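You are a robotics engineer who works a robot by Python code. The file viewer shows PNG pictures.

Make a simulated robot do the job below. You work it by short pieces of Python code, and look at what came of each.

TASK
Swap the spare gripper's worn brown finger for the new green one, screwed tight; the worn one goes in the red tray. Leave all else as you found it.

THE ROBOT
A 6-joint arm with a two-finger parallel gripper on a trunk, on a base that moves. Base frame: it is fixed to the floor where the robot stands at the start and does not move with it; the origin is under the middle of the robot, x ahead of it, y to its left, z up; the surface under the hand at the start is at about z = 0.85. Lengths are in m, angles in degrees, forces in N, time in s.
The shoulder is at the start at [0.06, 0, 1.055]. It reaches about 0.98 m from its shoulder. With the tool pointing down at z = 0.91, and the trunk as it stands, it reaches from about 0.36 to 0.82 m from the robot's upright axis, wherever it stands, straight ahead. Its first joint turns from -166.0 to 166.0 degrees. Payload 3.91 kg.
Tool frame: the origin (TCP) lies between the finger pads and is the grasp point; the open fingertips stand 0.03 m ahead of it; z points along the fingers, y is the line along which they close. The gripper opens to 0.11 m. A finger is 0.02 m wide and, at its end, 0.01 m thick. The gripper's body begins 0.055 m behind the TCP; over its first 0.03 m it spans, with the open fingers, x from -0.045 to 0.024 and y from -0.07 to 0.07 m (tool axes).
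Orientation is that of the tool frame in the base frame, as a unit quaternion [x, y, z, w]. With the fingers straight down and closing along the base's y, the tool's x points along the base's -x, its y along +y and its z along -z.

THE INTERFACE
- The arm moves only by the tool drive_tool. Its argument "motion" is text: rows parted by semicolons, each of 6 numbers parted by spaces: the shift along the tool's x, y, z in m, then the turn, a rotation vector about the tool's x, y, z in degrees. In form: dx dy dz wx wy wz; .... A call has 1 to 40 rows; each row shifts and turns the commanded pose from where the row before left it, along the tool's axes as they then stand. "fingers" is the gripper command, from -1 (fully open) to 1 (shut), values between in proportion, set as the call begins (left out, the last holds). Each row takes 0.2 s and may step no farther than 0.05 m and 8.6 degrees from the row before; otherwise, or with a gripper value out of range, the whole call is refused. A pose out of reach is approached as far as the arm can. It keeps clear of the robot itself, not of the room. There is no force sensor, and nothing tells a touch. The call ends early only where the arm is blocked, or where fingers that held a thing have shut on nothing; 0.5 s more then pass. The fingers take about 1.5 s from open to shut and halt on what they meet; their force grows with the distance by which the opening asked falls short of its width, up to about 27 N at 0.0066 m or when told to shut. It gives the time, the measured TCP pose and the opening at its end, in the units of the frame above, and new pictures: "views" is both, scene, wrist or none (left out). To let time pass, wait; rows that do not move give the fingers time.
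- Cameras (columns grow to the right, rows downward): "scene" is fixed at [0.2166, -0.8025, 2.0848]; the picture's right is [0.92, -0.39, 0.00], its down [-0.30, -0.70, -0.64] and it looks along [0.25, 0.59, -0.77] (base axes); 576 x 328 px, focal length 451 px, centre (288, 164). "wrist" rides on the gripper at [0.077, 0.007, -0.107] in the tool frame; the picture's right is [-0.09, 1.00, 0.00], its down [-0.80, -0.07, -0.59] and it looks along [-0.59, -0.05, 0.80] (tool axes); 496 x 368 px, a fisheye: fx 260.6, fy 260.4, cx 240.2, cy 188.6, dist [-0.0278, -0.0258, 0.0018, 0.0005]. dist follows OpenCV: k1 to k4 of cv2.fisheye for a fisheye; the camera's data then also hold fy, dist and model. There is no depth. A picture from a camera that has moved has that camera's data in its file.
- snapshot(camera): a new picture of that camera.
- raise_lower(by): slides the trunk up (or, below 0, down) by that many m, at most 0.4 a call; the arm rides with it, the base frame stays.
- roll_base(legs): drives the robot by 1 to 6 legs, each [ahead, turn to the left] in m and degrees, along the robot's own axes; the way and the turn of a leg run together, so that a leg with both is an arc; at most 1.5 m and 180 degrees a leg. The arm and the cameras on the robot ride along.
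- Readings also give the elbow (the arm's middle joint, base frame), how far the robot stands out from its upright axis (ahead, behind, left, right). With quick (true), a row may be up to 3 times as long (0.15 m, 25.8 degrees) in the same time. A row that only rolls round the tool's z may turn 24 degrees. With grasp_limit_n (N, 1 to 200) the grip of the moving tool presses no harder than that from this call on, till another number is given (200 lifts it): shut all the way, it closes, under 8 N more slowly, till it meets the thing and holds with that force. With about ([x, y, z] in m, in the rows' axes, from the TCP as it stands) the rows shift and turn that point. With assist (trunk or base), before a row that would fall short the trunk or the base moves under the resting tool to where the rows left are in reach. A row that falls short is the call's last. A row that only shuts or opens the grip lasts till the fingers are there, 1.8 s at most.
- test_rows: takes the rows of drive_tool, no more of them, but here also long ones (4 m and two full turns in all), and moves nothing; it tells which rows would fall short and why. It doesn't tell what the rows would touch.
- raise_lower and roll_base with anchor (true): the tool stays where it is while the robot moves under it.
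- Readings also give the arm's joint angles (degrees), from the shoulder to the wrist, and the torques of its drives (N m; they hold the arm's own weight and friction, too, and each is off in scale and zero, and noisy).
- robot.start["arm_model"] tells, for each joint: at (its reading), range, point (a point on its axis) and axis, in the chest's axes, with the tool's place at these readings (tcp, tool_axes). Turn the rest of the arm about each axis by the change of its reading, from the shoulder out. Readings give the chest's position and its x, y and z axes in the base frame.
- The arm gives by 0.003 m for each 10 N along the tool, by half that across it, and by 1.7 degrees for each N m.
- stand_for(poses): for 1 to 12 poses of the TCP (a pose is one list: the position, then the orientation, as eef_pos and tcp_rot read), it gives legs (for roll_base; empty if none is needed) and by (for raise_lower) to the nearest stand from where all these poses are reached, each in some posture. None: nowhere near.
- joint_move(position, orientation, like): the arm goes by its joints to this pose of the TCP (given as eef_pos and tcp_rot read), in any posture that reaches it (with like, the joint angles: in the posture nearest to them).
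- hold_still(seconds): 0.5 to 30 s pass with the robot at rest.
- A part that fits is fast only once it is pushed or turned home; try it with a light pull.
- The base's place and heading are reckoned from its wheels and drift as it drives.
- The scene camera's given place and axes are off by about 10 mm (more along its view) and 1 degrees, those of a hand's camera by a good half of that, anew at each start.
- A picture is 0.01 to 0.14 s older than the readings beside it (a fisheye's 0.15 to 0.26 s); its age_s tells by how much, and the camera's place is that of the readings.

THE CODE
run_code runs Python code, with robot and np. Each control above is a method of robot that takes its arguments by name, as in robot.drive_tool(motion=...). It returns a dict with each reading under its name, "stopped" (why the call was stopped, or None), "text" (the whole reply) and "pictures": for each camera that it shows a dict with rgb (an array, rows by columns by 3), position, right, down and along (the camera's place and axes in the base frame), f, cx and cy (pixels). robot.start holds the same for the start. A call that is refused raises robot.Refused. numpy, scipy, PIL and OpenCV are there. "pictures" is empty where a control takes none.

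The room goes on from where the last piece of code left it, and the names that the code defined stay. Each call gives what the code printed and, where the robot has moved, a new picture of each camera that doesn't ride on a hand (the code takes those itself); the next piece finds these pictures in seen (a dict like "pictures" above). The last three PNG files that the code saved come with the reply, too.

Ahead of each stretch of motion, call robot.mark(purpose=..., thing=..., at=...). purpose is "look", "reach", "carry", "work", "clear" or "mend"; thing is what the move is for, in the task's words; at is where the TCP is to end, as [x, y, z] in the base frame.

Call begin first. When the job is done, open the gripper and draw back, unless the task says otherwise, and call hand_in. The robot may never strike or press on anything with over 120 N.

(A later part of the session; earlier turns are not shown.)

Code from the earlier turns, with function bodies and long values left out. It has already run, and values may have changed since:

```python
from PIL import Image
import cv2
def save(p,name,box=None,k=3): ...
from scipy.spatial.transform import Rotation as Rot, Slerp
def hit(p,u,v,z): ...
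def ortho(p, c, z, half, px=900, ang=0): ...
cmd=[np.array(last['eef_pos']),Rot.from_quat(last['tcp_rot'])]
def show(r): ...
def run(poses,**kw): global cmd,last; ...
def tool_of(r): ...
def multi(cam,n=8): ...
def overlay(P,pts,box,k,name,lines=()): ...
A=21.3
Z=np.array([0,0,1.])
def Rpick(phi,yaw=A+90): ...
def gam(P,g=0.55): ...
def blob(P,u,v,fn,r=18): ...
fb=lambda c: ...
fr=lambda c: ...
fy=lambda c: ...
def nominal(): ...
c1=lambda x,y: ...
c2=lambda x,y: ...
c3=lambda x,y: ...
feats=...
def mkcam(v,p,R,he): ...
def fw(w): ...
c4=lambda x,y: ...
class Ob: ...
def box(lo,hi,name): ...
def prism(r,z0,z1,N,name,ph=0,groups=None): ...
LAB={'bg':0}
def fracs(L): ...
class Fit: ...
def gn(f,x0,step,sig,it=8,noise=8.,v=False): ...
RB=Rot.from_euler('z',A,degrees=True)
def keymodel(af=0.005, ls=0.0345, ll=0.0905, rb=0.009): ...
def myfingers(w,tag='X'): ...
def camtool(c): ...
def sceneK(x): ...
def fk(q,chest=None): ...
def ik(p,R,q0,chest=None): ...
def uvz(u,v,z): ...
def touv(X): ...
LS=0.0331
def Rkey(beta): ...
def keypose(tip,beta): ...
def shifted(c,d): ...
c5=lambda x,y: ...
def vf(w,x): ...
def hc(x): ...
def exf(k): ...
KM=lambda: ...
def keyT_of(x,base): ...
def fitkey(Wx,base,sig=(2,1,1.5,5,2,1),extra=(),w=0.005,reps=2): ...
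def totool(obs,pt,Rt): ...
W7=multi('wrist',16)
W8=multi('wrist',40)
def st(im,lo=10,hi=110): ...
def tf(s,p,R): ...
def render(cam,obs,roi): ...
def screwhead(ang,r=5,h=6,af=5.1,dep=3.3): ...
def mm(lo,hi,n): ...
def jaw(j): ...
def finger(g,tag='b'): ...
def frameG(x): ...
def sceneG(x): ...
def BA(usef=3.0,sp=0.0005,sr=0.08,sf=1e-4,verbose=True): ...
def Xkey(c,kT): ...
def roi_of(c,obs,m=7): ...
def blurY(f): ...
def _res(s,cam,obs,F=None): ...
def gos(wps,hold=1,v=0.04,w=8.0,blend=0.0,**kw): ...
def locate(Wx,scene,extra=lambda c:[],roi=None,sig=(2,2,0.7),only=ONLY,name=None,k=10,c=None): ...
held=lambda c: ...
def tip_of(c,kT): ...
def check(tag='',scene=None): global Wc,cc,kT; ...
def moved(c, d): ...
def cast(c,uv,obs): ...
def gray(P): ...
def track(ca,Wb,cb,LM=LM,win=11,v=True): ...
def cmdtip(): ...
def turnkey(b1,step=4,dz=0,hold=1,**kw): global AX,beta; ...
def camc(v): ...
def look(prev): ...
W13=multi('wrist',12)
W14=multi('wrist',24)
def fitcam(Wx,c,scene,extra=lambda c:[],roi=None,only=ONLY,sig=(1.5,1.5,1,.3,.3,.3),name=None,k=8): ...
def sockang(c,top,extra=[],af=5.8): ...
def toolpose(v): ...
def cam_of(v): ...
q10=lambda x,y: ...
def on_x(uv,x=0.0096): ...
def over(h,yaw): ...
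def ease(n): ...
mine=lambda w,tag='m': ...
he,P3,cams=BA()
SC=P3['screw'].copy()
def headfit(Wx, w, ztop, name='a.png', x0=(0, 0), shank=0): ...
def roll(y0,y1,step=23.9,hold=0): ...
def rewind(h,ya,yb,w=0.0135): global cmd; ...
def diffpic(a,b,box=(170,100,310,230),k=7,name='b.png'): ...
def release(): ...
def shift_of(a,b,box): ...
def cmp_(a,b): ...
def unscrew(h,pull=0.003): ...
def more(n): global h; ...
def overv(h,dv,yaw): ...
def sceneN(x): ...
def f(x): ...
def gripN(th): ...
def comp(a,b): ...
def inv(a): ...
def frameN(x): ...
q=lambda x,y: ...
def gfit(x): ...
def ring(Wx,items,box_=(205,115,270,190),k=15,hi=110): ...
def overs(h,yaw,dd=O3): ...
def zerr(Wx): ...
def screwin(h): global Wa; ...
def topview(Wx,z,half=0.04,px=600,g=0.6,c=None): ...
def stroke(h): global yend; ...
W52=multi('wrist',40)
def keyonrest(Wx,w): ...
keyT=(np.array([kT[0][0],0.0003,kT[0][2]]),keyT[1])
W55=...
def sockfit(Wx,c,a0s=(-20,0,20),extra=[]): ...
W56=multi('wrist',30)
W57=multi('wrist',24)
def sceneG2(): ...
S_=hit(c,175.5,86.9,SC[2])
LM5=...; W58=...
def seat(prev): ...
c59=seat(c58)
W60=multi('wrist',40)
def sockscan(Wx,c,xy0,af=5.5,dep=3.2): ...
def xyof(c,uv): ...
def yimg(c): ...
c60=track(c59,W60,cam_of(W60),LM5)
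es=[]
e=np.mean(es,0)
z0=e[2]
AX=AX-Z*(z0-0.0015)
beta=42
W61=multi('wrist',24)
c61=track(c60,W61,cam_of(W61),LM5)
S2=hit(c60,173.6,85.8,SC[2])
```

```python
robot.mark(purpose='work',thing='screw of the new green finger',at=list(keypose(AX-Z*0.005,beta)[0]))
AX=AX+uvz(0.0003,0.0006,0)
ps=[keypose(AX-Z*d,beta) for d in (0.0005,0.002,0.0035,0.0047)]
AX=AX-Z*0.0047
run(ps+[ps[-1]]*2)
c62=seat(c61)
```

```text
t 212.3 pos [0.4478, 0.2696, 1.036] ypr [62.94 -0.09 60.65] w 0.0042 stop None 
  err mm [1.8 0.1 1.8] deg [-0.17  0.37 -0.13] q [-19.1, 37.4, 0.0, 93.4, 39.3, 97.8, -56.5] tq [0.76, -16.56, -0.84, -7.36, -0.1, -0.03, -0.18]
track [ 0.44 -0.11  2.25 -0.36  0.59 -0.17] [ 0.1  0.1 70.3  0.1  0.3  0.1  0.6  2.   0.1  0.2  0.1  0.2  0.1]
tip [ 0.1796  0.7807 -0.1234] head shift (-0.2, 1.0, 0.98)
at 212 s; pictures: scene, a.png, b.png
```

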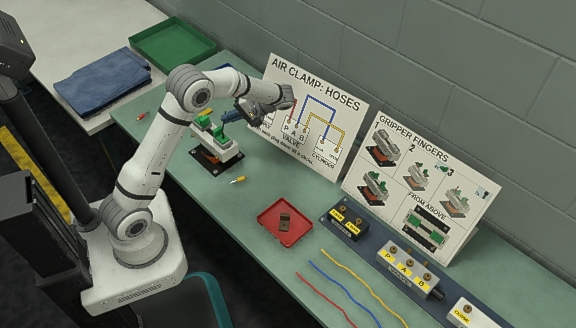

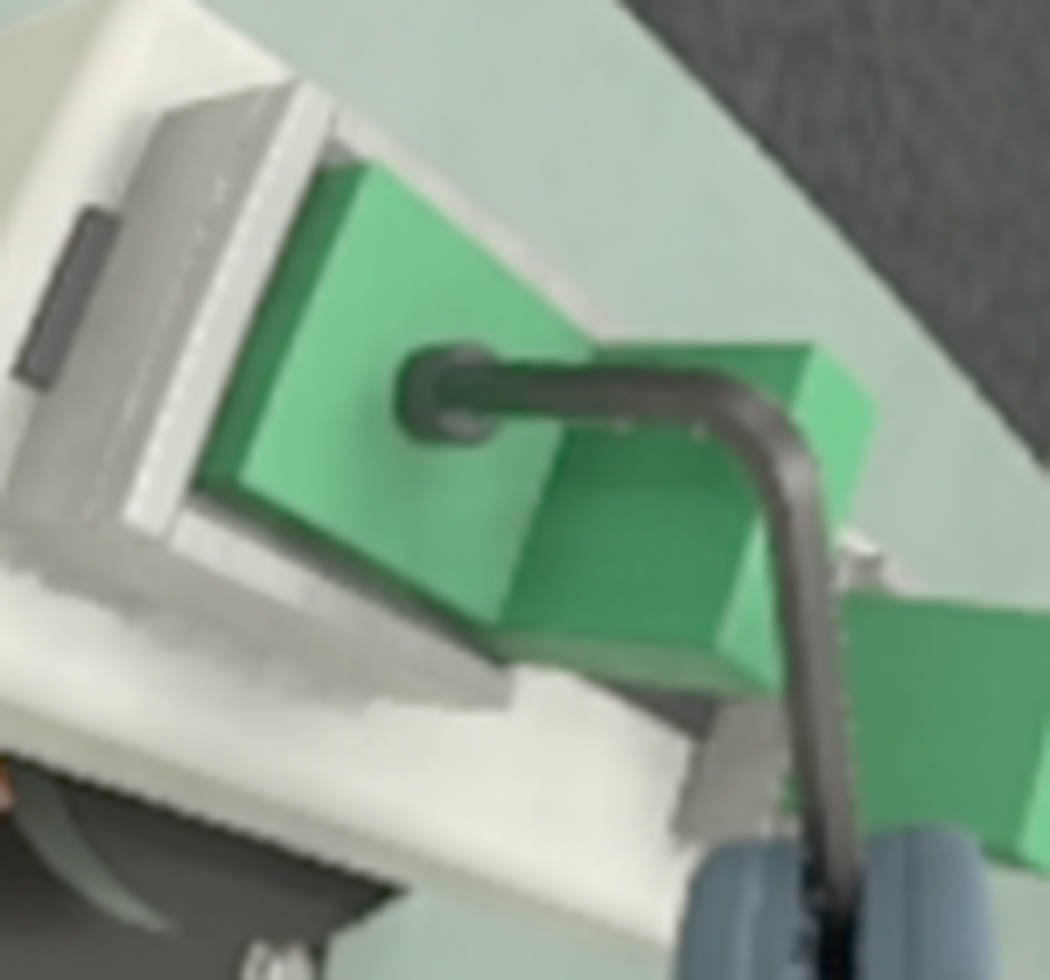

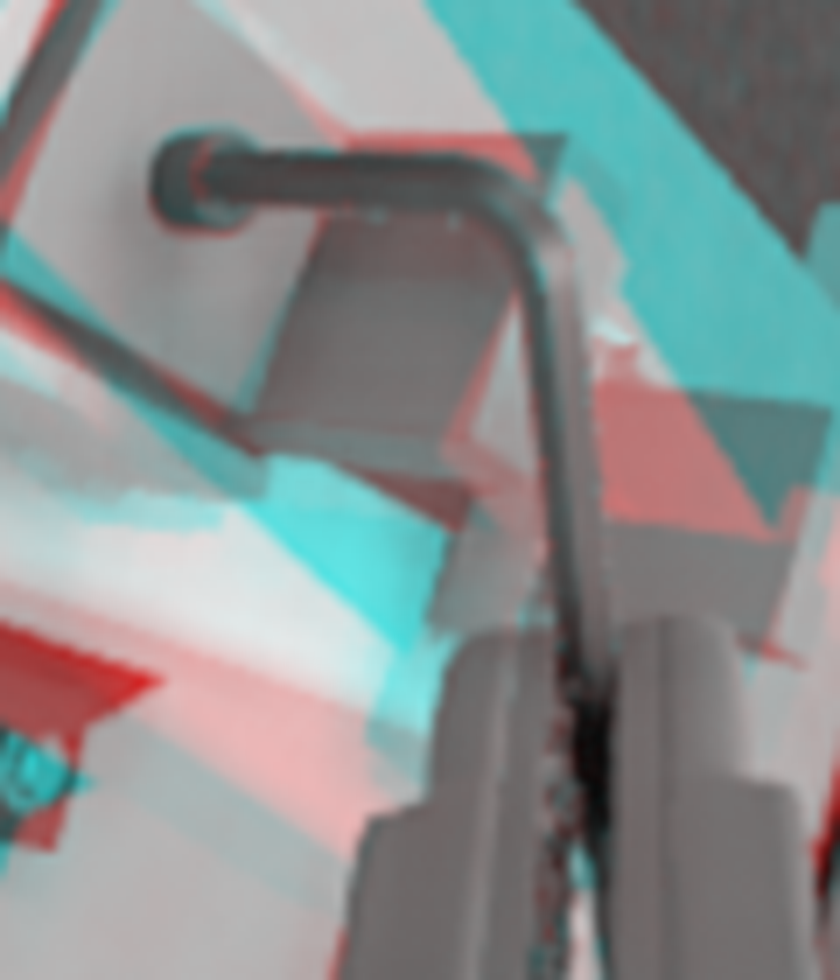

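```python
W62=multi('wrist',24)
def tile(Ws,box,k,name,g=0.6):
    ims=[]
    for W in Ws:
        a=np.asarray(W['rgb'],float); a=255*(np.clip(a/160,0,1))**g
        im=Image.fromarray(a.astype(np.uint8)).crop(box); ims.append(np.array(im.resize((im.width*k,im.height*k),Image.BICUBIC)))
    Image.fromarray(np.concatenate(ims,0)).save(name)
tile([W13,W58,W61,W62],(165,76,215,97),16,'a.png')
print(touv(S_),touv(S2),touv(SC))
```

```text
[0.4621 0.0696 0.9924] [0.4625 0.07   0.9924] [0.4622 0.0694 0.9924]
at 212 s; pictures: a.png
```

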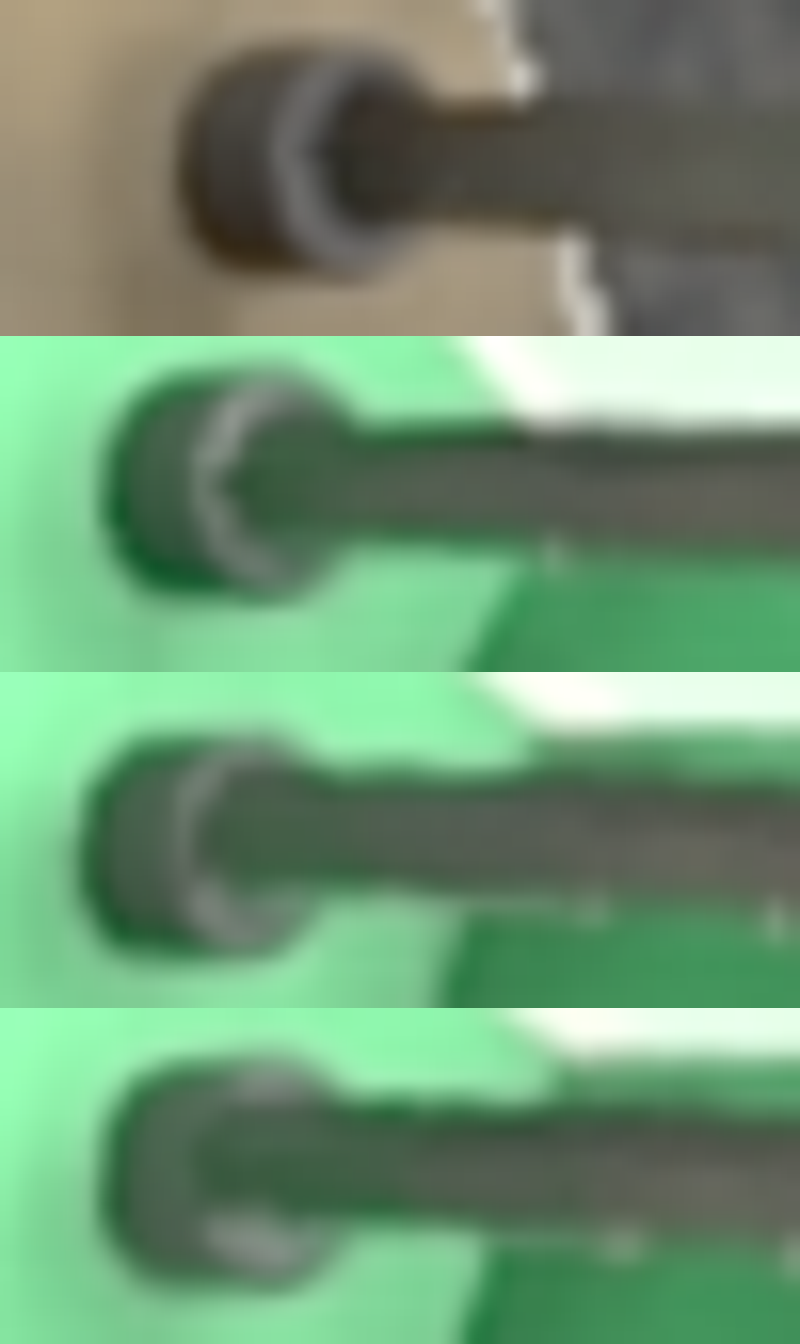

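```python
names=sorted([k for k in globals() if k.startswith('W') and k[1:].isdigit()],key=lambda s:int(s[1:])); print(names)
sel=[n for n in names if int(n[1:])>=55]
print(sel)
tile([globals()[n] for n in sel],(150,76,240,97),8,'a.png')
sel=[n for n in names if 7<=int(n[1:])<=16]
print(sel)
tile([globals()[n] for n in sel],(150,76,240,97),8,'b.png')
```

```text
['W0', 'W1', 'W2', 'W3', 'W4', 'W5', 'W6', 'W7', 'W8', 'W9', 'W10', 'W13', 'W14', 'W15', 'W16', 'W17', 'W18', 'W19', 'W20', 'W21', 'W22', 'W23', 'W24', 'W25', 'W26', 'W27', 'W28', 'W29', 'W30', 'W31', 'W32', 'W33', 'W34', 'W35', 'W36', 'W37', 'W38', 'W39', 'W40', 'W41', 'W42', 'W43', 'W44', 'W45', 'W46', 'W47', 'W48', 'W49', 'W50', 'W51', 'W52', 'W53', 'W54', 'W55', 'W56', 'W57', 'W58', 'W60', 'W61', 'W62']
['W55', 'W56', 'W57', 'W58', 'W60', 'W61', 'W62']
['W7', 'W8', 'W9', 'W10', 'W13', 'W14', 'W15', 'W16']
at 212 s; pictures: a.png, b.png
```

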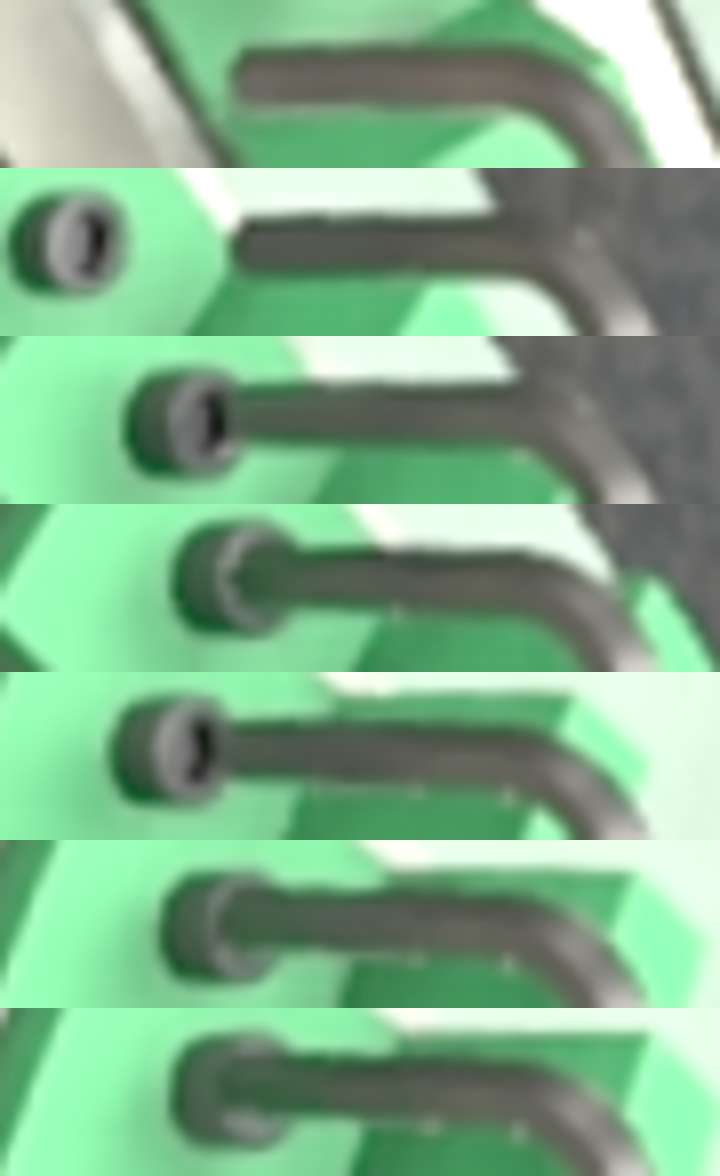

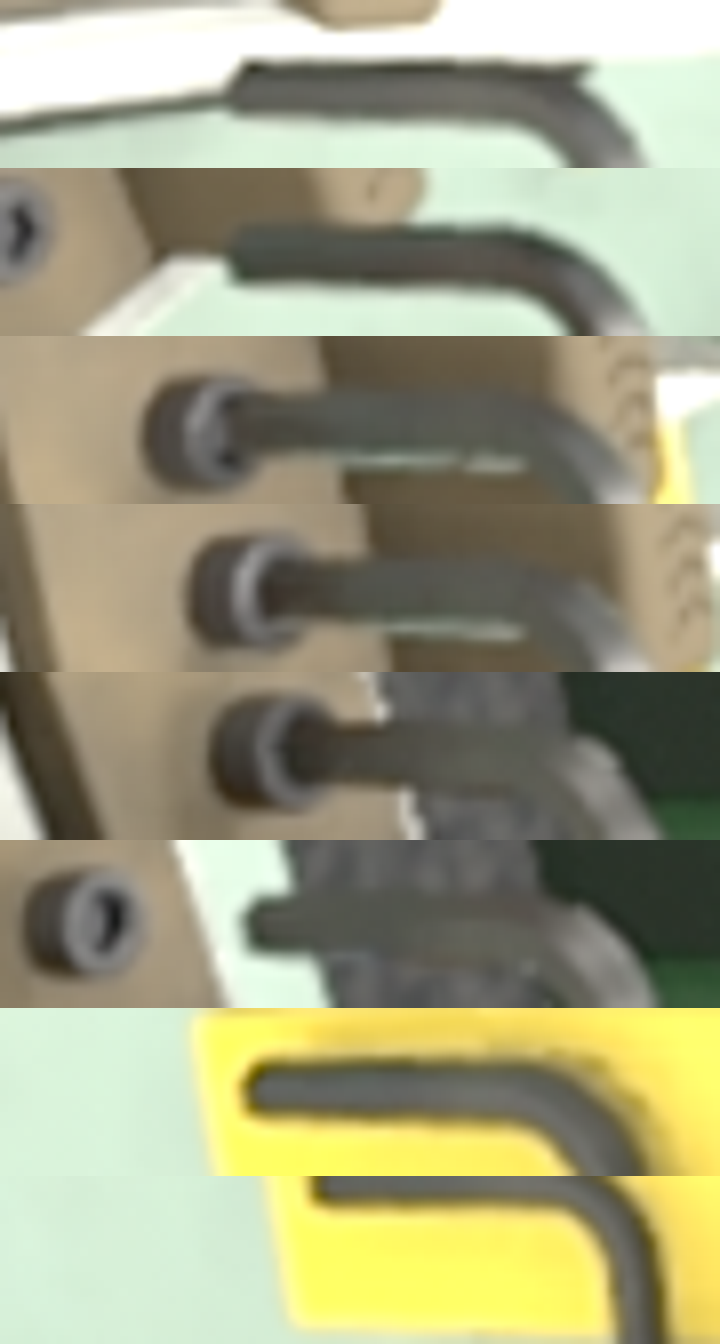

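```python
diffpic(W56,W60,(160,65,290,230),6,'a.png')
tile([W56,W57,W60,W61,W62],(160,76,200,97),14,'b.png',g=0.5)
for nm,box in [('lfinger',(200,148,226,190)),('rfinger',(240,145,268,190)),('long',(222,105,240,140)),('bend',(210,78,235,100))]:
    print(nm,[shift_of(W56,W,box) for W in (W57,W58,W60,W61,W62)])
for W in (W55,W56,W57,W60,W61,W62):
    g=np.asarray(W['rgb']).mean(2); print(g[85:87,170:188].mean(0).round(0))
```

```text
lfinger [(0.4, -1.0, 0.48), (0.2, -0.4, 0.61), (0.1, -0.9, 0.43), (0.1, -0.8, 0.41), (0.1, -0.9, 0.41)]
rfinger [(0.1, -0.3, 0.95), (1.4, 1.4, 0.82), (-0.7, -0.5, 0.85), (0.3, 0.4, 0.87), (0.6, 1.0, 0.84)]
long [(-0.4, -3.2, 0.97), (0.0, -6.0, 0.44), (-0.3, 6.0, 0.32), (0.2, 6.0, 0.59), (0.8, 6.0, 0.58)]
bend [(1.4, 2.5, 0.73), (-6.0, 6.0, 0.29), (2.2, 6.0, 0.16), (-6.0, 6.0, 0.11), (-6.0, 6.0, 0.17)]
[70. 35. 30. 46. 65. 76. 78. 75. 54. 37. 34. 36. 36. 36. 35. 34. 34. 34.]
[99. 97. 95. 95. 95. 95. 96. 93. 55. 23. 20. 24. 25. 25. 25. 25. 25. 25.]
[25. 43. 46. 41. 36. 28.  8.  6. 19. 26. 26. 25. 25. 25. 25. 25. 25. 25.]
[60. 54. 49. 40. 21.  6. 11. 22. 25. 25. 24. 24. 24. 24. 24. 24. 24. 24.]
[29. 19. 22. 24. 25. 29. 35. 26. 20. 21. 22. 23. 23. 23. 23. 23. 24. 25.]
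[76. 39. 19. 22. 25. 26. 26. 21. 19. 20. 21. 20. 20. 21. 21. 22. 22. 22.]
at 212 s; pictures: a.png, b.png
```

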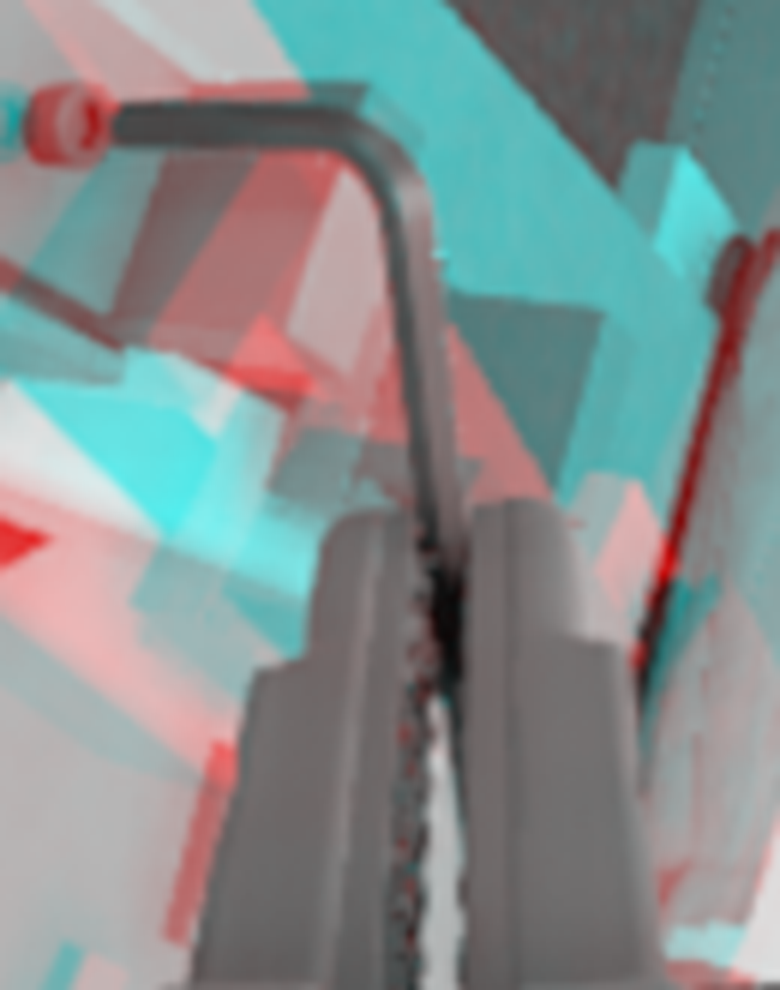

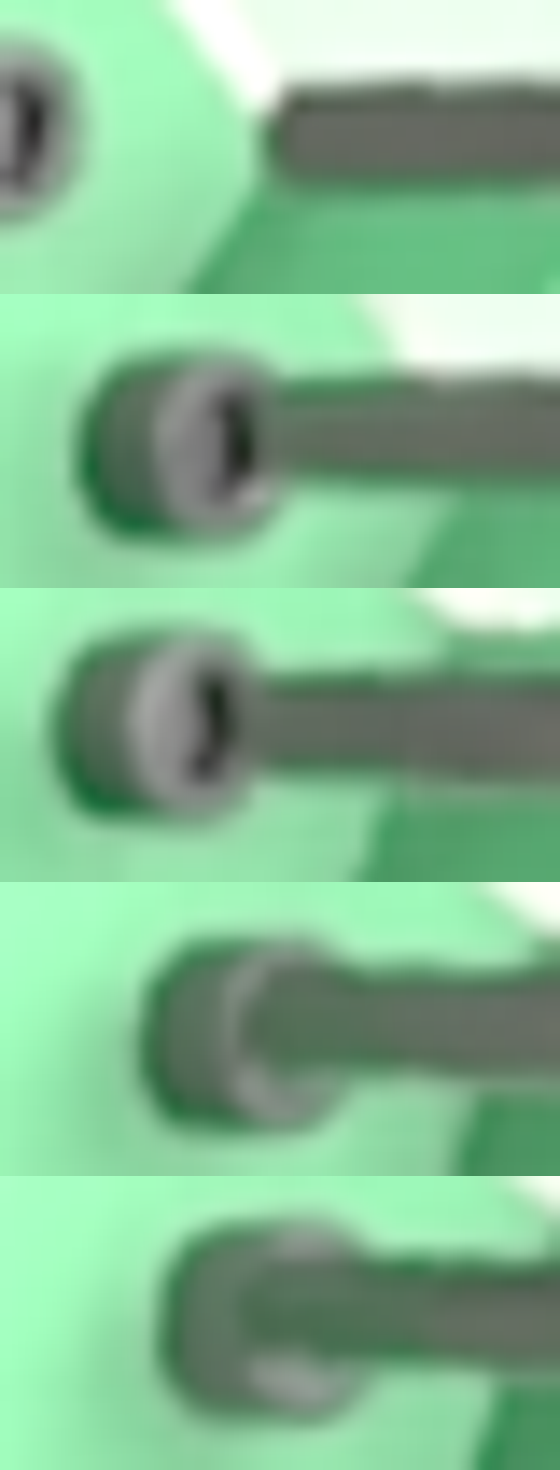

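```python
camdir=uvz(0.67,-0.74,0); legdir=uvz(0.74,0.67,0)
keyT0=keyT
t0=cmdtip()
for s in (1,-1):
    kT=(keyT0[0],keyT0[1]*Rot.from_rotvec([0,np.radians(3*s),0]))
    t1=cmd[0]+cmd[1].apply(kT[0]+kT[1].apply([LS,0,0]))
    if (t1-t0)@camdir>0: keyT=kT; print(s,(t1-t0)@camdir)
robot.mark(purpose='mend',thing='screw of the new green finger',at=list(keypose(AX+Z*0.0025,beta)[0]))
AXn=AX+legdir*0.0005-camdir*0.0002; AXn[2]=0.9912
ps=[(cmd[0]+Z*0.0045,cmd[1]),keypose(AXn+Z*0.003,beta),keypose(AXn+Z*0.002,beta),keypose(AXn+Z*0.001,beta),keypose(AXn,beta)]
AX=AXn
run(ps+[ps[-1]]*2)
W63=multi('wrist',24); c63=track(c61,W63,cam_of(W63),LM5); print('tip',touv(tip_of(c63,keyT)-S_)*1e3)
tile([W13,W58,W62,W63],(165,76,215,97),16,'a.png')
```

```text
-1 0.001729279370432868
t 213.8 pos [0.4486, 0.2701, 1.0353] ypr [62.94 -0.16 63.63] w 0.0041 stop None 
  err mm [ 2.   0.3 -0.2] deg [-0.11  0.31 -0.12] q [-18.7, 38.8, 0.0, 92.6, 40.7, 100.1, -57.0] tq [0.39, -17.98, -0.59, -7.9, 0.27, 0.55, -0.06]
track [ 1.23 -0.32  1.51 -0.31  0.52 -0.06] [ 0.1  0.1 67.6  0.   0.9  0.2  0.6  0.3  0.1  0.5  0.1  0.4  0.3]
tip [1.0868 0.9776 0.5125]
at 214 s; pictures: scene, a.png
```

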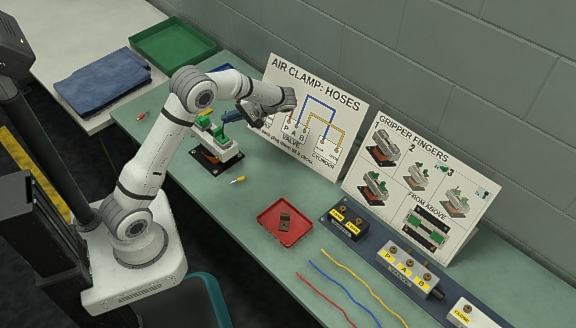

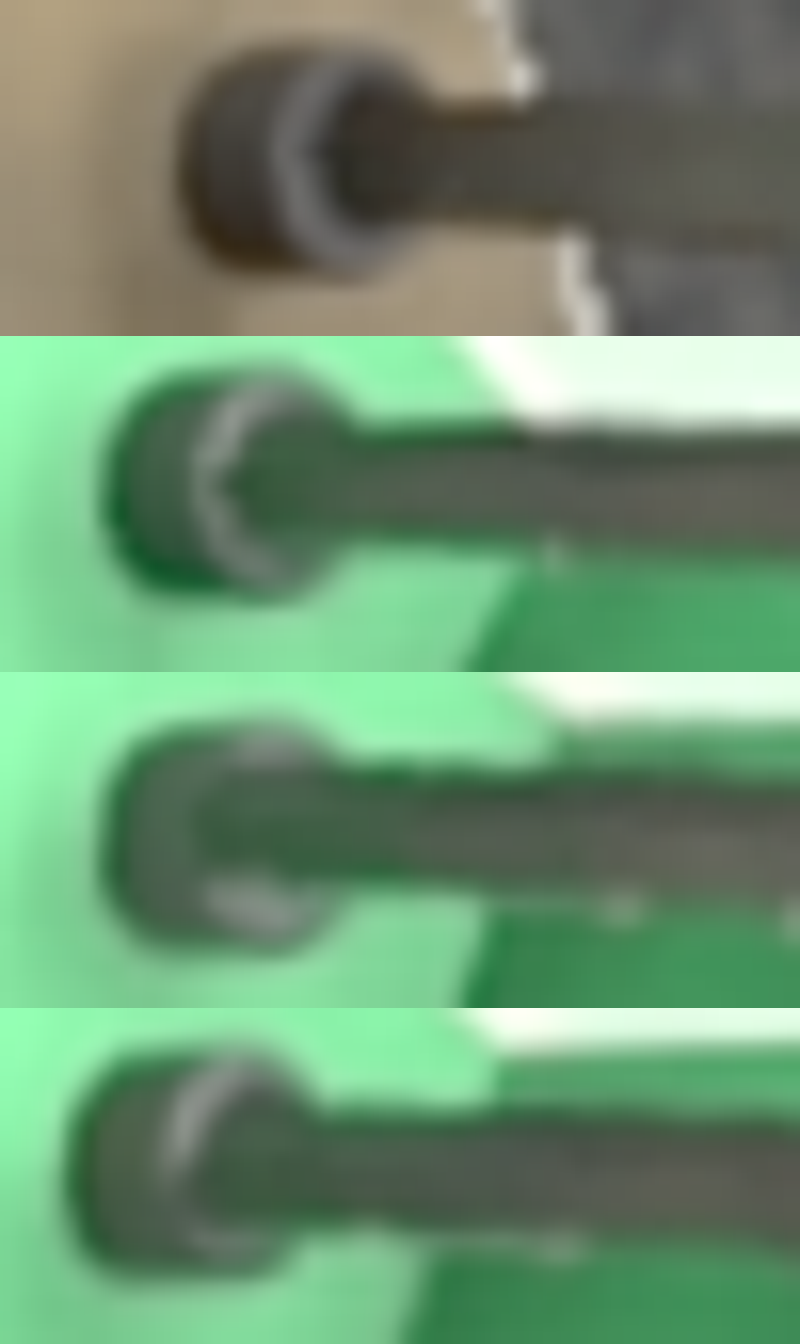

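```python
robot.mark(purpose='work',thing='screw of the new green finger',at=list(keypose(AX,beta)[0]))
AX=AX-camdir*0.0007
turnkey(34,step=2,dz=-0.0005,hold=2)
W64=multi('wrist',24); c64=track(c63,W64,cam_of(W64),LM5); print('tip',touv(tip_of(c64,keyT)-S_)*1e3)
tile([W13,W58,W63,W64],(165,76,215,97),16,'a.png'); diffpic(W63,W64,(150,60,270,200),7)
```

```text
t 215.2 pos [0.4516, 0.265, 1.0356] ypr [54.66 -0.16 63.61] w 0.0041 stop None 
  err mm [1.  1.3 0.6] deg [-0.07  0.31 -0.4 ] q [-16.3, 36.7, 0.0, 96.7, 44.8, 95.6, -55.2] tq [1.49, -18.29, -0.59, -6.68, 0.0, 0.7, -0.09]
track [ 0.59 -0.29  1.15 -0.68  0.52  0.57] [  0.1   0.1  23.    0.    1.    0.3 113.8   3.6   0.1   1.2   0.2   0.7
   0.3]
tip [ 0.02    1.9359 -0.3326]
at 215 s; pictures: scene, a.png, b.png
```

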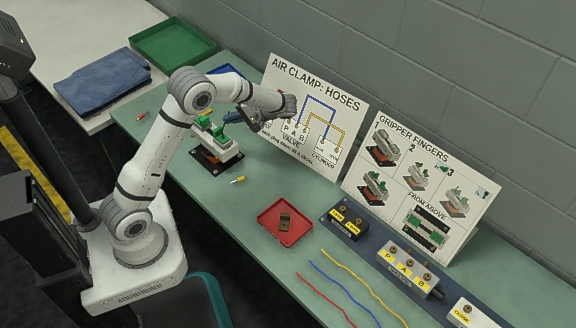

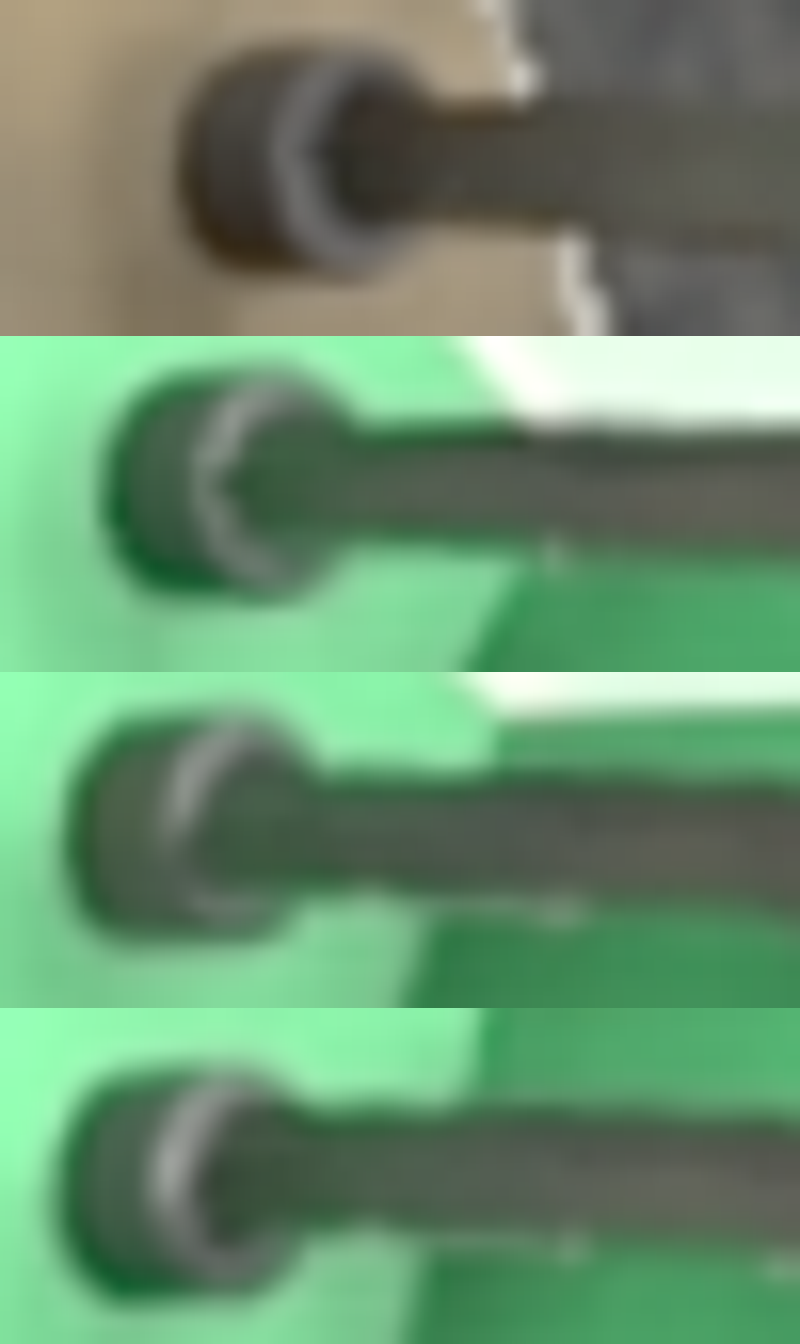

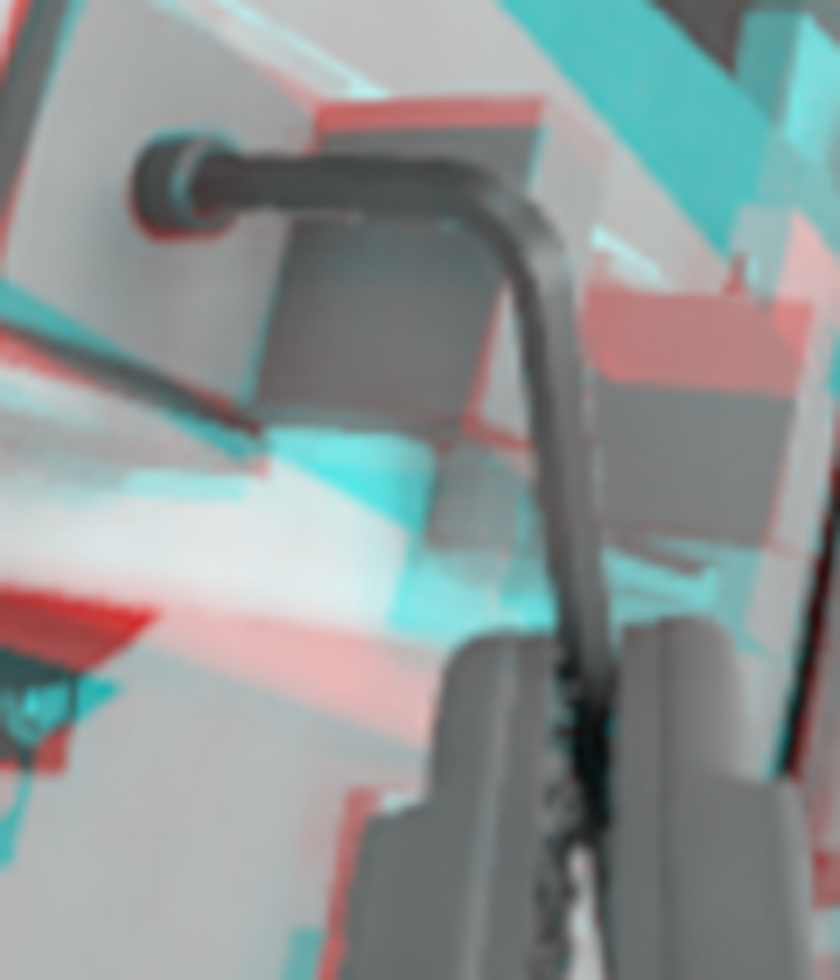

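```python
def crop(W,c,r=11,k=22,top=90):
    a=np.asarray(W['rgb'],float); a=a[...,[0,2]].mean(2); a=255*np.clip(a/top,0,1)**0.7
    M=np.array([[k,0,-(c[0]-r-0.5)*k-0.5],[0,k,-(c[1]-r-0.5)*k-0.5]],float)
    return np.clip(cv2.warpAffine(a,M,(2*r*k,2*r*k),flags=cv2.INTER_CUBIC),0,255).astype(np.uint8)
ims=[crop(W14,(162.5,86.5),top=120),crop(W60,(173.8,86),top=70),crop(W57,(175.8,87),top=60),crop(W56,(160.8,85.3),top=75)]
Image.fromarray(np.block([[ims[0],ims[1]],[ims[2],ims[3]]])).save('a.png')
for nm,W,x in [('head56',W56,158),('key56',W56,186),('key56',W56,200),('head14',W14,160),('key14',W14,186)]:
    g=np.asarray(W['rgb'])[...,1]; print(nm,g[74:98,x-1:x+2].mean(1).round(0))
for n in ['W8','W9','W10','W13','W14','W56','W57','W58','W60','W61']:
    W=globals()[n]; 
    try: R=W['cmd'][1]; d=touv(R.apply([-1,0,0])); print(n,np.degrees(np.arctan2(d[1],d[0])).round(1))
    except Exception as e: print(n,e)
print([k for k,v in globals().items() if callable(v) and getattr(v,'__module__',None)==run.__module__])
```

```text
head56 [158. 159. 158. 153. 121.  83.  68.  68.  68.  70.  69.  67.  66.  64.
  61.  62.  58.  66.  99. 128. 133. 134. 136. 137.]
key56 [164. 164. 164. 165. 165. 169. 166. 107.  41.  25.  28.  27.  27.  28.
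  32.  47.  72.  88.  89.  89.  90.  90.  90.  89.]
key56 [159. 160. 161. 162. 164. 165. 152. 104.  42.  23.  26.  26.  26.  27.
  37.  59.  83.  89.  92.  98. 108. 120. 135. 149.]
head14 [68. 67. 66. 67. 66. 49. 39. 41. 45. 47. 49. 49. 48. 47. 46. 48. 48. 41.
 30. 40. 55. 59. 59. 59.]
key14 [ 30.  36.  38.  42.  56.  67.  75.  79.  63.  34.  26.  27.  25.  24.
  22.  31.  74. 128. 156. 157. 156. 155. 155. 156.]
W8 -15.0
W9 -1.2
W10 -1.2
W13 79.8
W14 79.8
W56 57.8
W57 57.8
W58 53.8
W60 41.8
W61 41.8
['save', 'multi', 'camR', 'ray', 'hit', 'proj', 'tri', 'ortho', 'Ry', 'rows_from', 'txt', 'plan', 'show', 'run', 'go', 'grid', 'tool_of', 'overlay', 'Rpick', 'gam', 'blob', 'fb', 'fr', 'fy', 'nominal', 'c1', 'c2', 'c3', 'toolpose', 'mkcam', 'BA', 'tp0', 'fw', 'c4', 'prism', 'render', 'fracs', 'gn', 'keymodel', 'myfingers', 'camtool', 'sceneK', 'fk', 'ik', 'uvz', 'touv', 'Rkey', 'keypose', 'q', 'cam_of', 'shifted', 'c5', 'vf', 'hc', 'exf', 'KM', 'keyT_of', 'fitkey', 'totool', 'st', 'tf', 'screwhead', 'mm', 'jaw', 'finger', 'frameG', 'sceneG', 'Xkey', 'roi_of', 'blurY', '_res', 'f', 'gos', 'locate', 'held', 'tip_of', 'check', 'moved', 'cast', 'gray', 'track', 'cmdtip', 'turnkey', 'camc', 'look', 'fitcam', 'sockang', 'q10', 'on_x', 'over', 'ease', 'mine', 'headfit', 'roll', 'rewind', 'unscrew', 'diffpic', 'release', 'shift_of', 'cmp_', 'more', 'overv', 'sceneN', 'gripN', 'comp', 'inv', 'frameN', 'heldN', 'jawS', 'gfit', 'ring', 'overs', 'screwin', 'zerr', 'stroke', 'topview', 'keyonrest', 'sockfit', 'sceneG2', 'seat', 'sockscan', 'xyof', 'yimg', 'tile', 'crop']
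at 215 s; pictures: a.png
```

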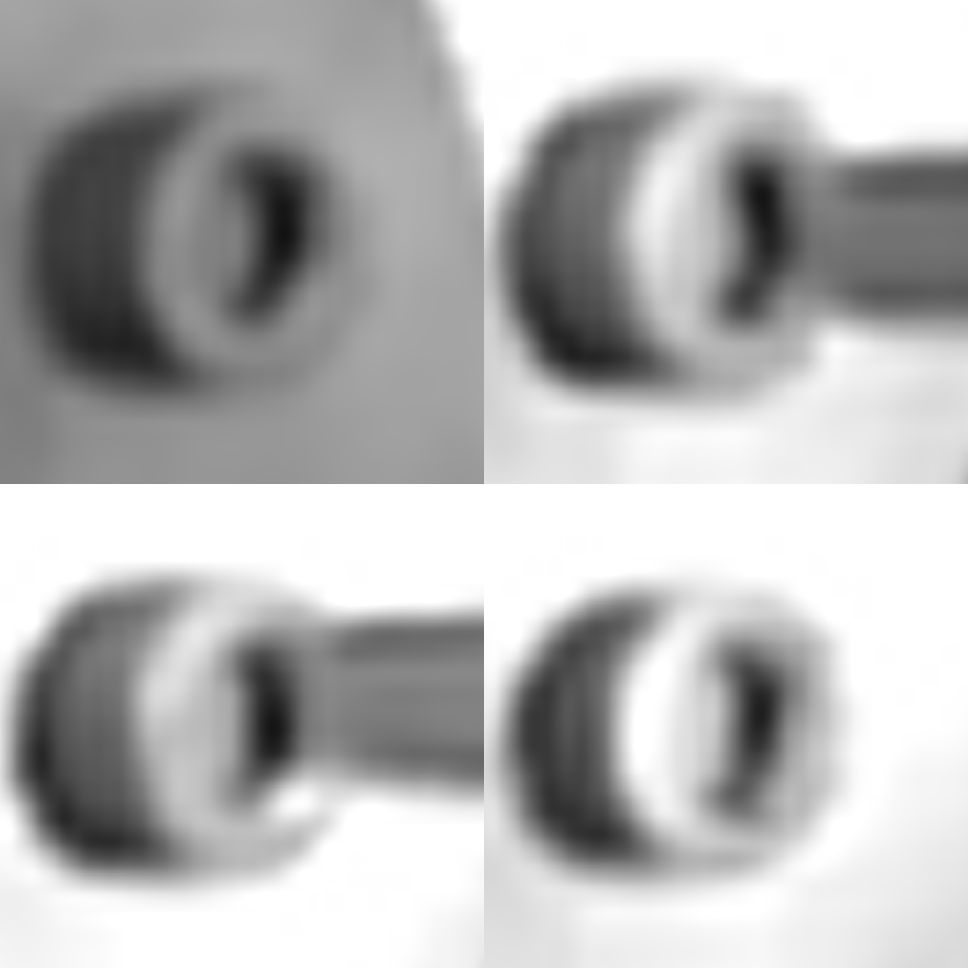

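```python
for n,uv in [('W14',(163.0,86.2)),('W60',(174.6,85.9)),('W56',(160.9,85.6))]:
    W=globals()[n]; c=cam_of(W); print(n,xyof(c,uv)); sockscan(W,c,xyof(c,uv)); sockscan(W,c,xyof(c,uv),af=4.8,dep=3)
save(gam(W64),'a.png',(190,110,290,230),8); save(gam(W56),'b.png',(190,110,290,230),8)
```

```text
W14 [-2.7804  1.7007]
[3.25 3.51 3.54 3.63 3.65 3.73 3.61 3.24 3.12 2.97 2.98 3.18] best 15 phase 18.4
[3.65 3.64 3.46 3.42 3.47 3.54 3.54 3.56 3.61 3.68 3.58 3.64] best -15 phase -10.4
W60 [-0.5708  1.6725]
[3.49 3.4  3.3  3.27 3.35 3.5  3.63 3.76 3.68 3.81 3.75 3.57] best -15 phase -17.5
[3.72 3.76 3.87 4.04 3.91 3.97 4.05 3.81 3.71 3.74 3.68 3.61] best 25 phase 22.0
W56 [-1.7034  1.6857]
[4.13 4.11 4.32 4.3  4.34 4.43 4.38 4.48 4.47 4.36 4.31 4.03] best 25 phase -28.6
[5.17 5.1  5.13 5.32 5.51 5.59 5.7  5.66 5.91 5.69 5.27 5.2 ] best -25 phase -25.6
at 215 s; pictures: a.png, b.png
```

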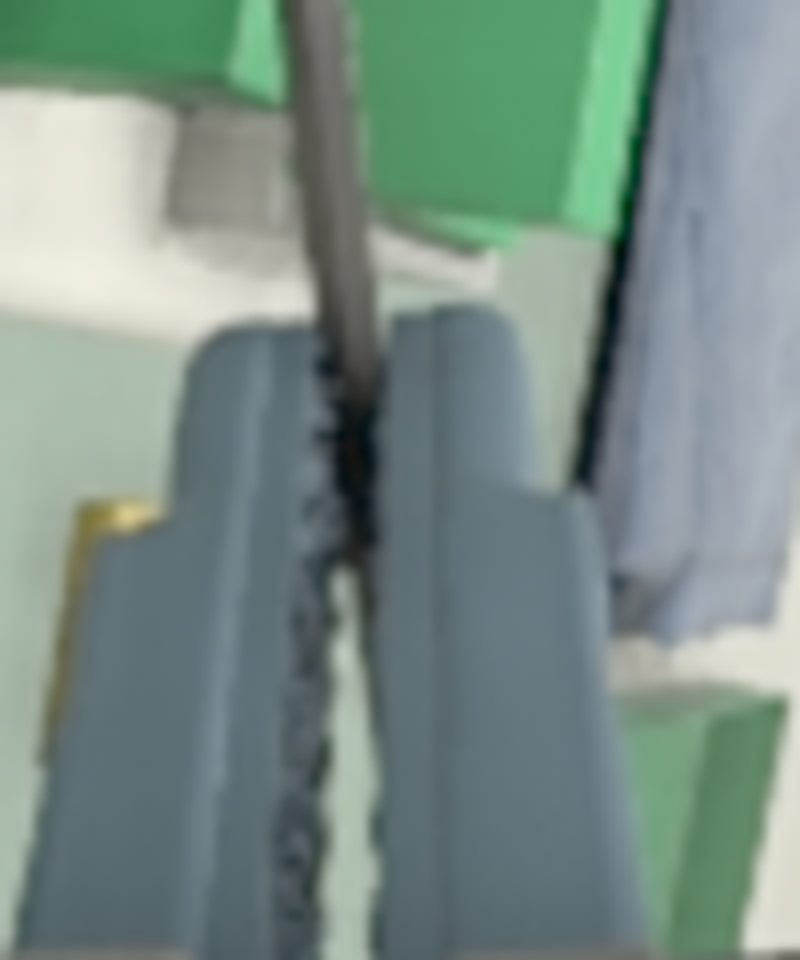

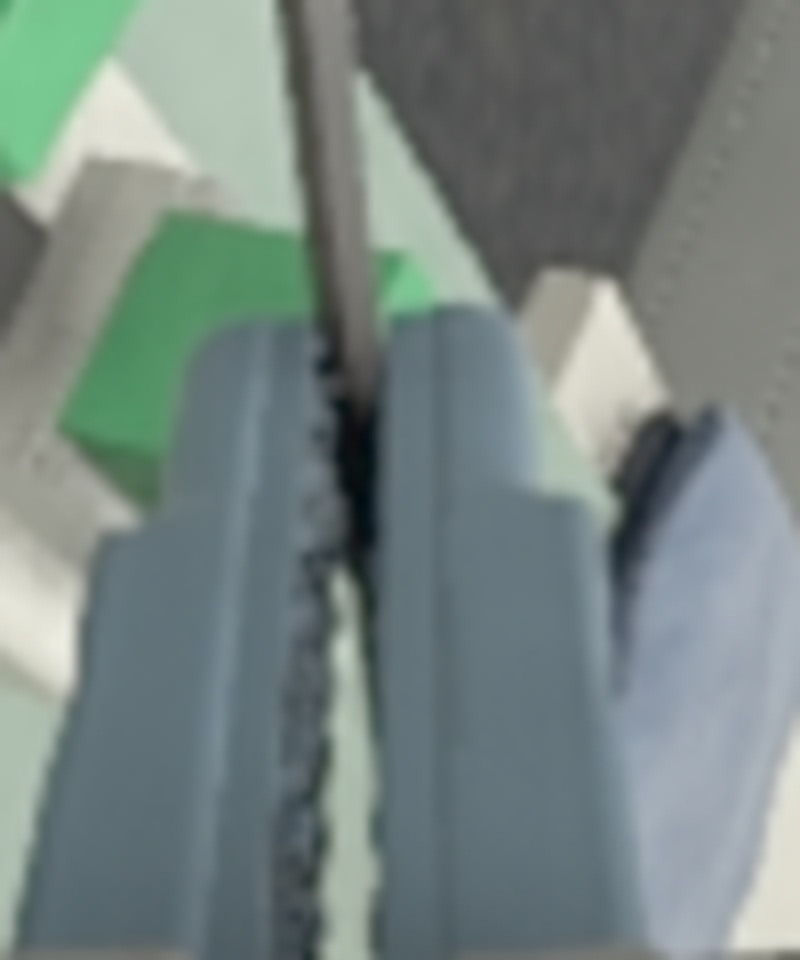

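```python
def dirs(b): b=np.radians(b); return uvz(np.sin(b),-np.cos(b),0),uvz(np.cos(b),np.sin(b),0)
camdir,legdir=dirs(beta)
AX=AX+legdir*0.0003
turnkey(40,step=2,dz=-0.0005,hold=2)
W65=multi('wrist',24); c65=track(c63,W65,cam_of(W65),LM5); print('tip',touv(tip_of(c65,keyT)-S_)*1e3)
tile([W13,W63,W64,W65],(165,76,215,97),16,'a.png'); diffpic(W63,W65,(150,60,270,200),7)
```

```text
t 216.3 pos [0.45, 0.2692, 1.0356] ypr [60.79 -0.08 63.31] w 0.0042 stop None 
  err mm [2.6 0.4 1.1] deg [-0.32  0.08 -0.27] q [-18.2, 38.1, 0.0, 93.8, 41.6, 98.5, -56.5] tq [1.49, -19.52, -0.9, -8.04, 0.6, 0.68, -0.05]
track [ 0.88 -0.83  1.52 -0.48  0.47 -0.14] [0.1 0.  0.6 0.  0.3 0.5 0.3 1.7 0.2 0.6 0.2 0.2 0.1]
tip [ 0.7338  1.35   -0.2657]
at 216 s; pictures: scene, a.png, b.png
```

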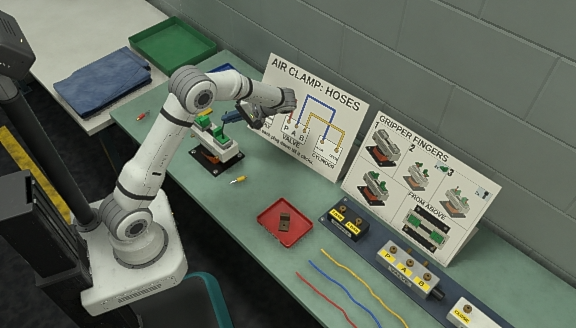

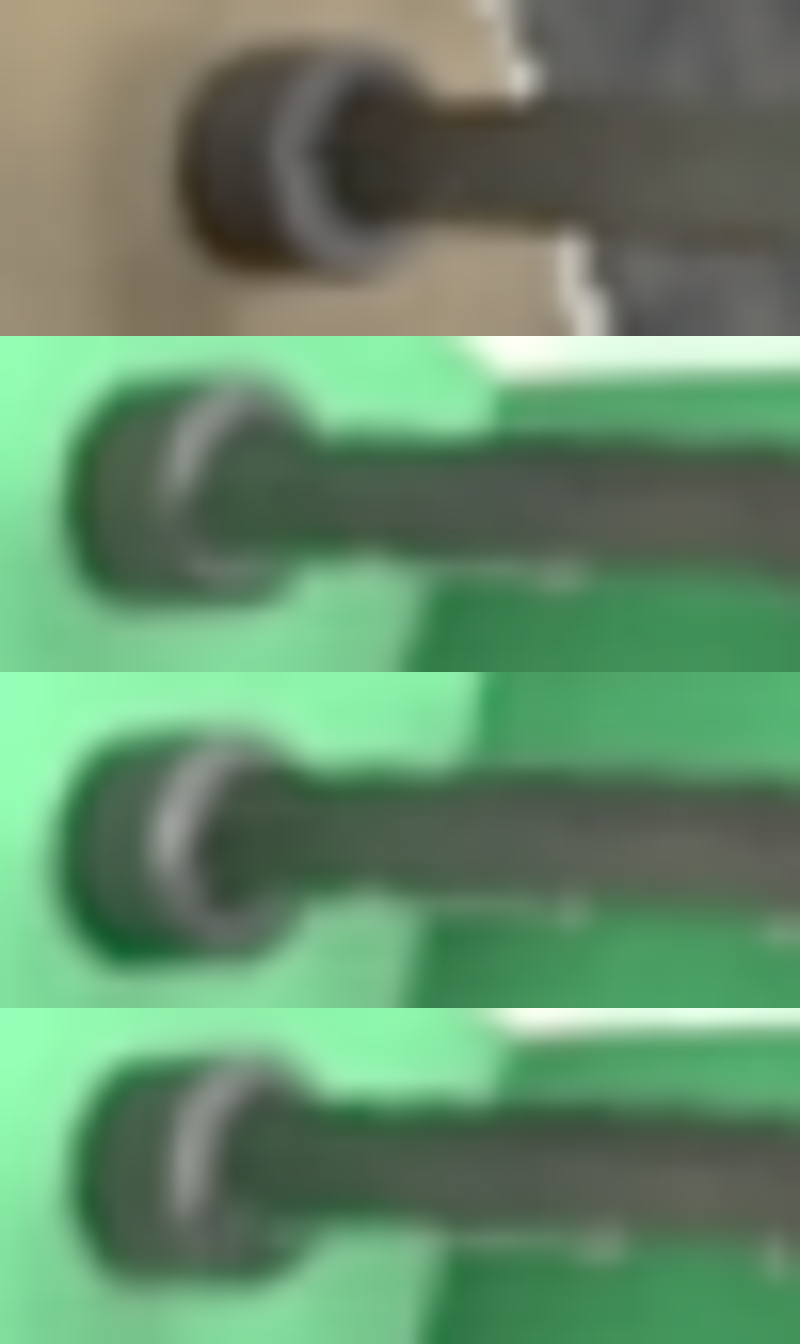

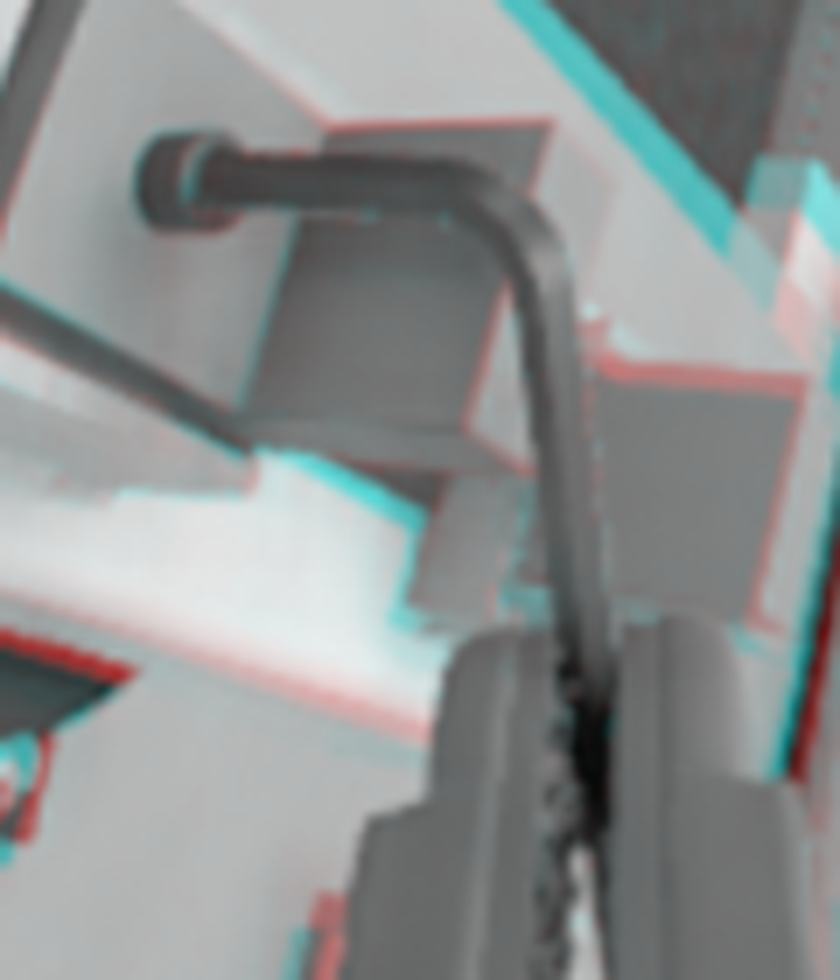

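```python
ps=[keypose(AX-Z*d,beta) for d in (0.001,0.002,0.003)]; AX=AX-Z*0.003
run(ps+[ps[-1]]*2)
W66=multi('wrist',24); c66=track(c65,W66,cam_of(W66),LM5); print('tip',touv(tip_of(c66,keyT)-S_)*1e3)
tile([W13,W62,W65,W66],(165,76,215,97),16,'a.png'); diffpic(W65,W66,(150,60,270,200),7)
```

```text
t 217.5 pos [0.4488, 0.2696, 1.0339] ypr [60.76 -0.13 63.4 ] w 0.0042 stop None 
  err mm [1.4 0.8 2.4] deg [-0.24  0.13 -0.3 ] q [-18.1, 38.3, 0.0, 94.0, 41.7, 98.3, -56.9] tq [1.1, -18.21, -0.9, -7.61, -0.2, 0.88, -0.06]
track [ 1.21 -0.47  1.22 -0.36  0.45 -0.26] [0.  0.1 1.4 0.1 0.1 0.1 0.5 3.6 0.2 0.1 0.3 0.1 0.1]
tip [ 0.6554  1.6201 -2.8803]
at 218 s; pictures: scene, a.png, b.png
```

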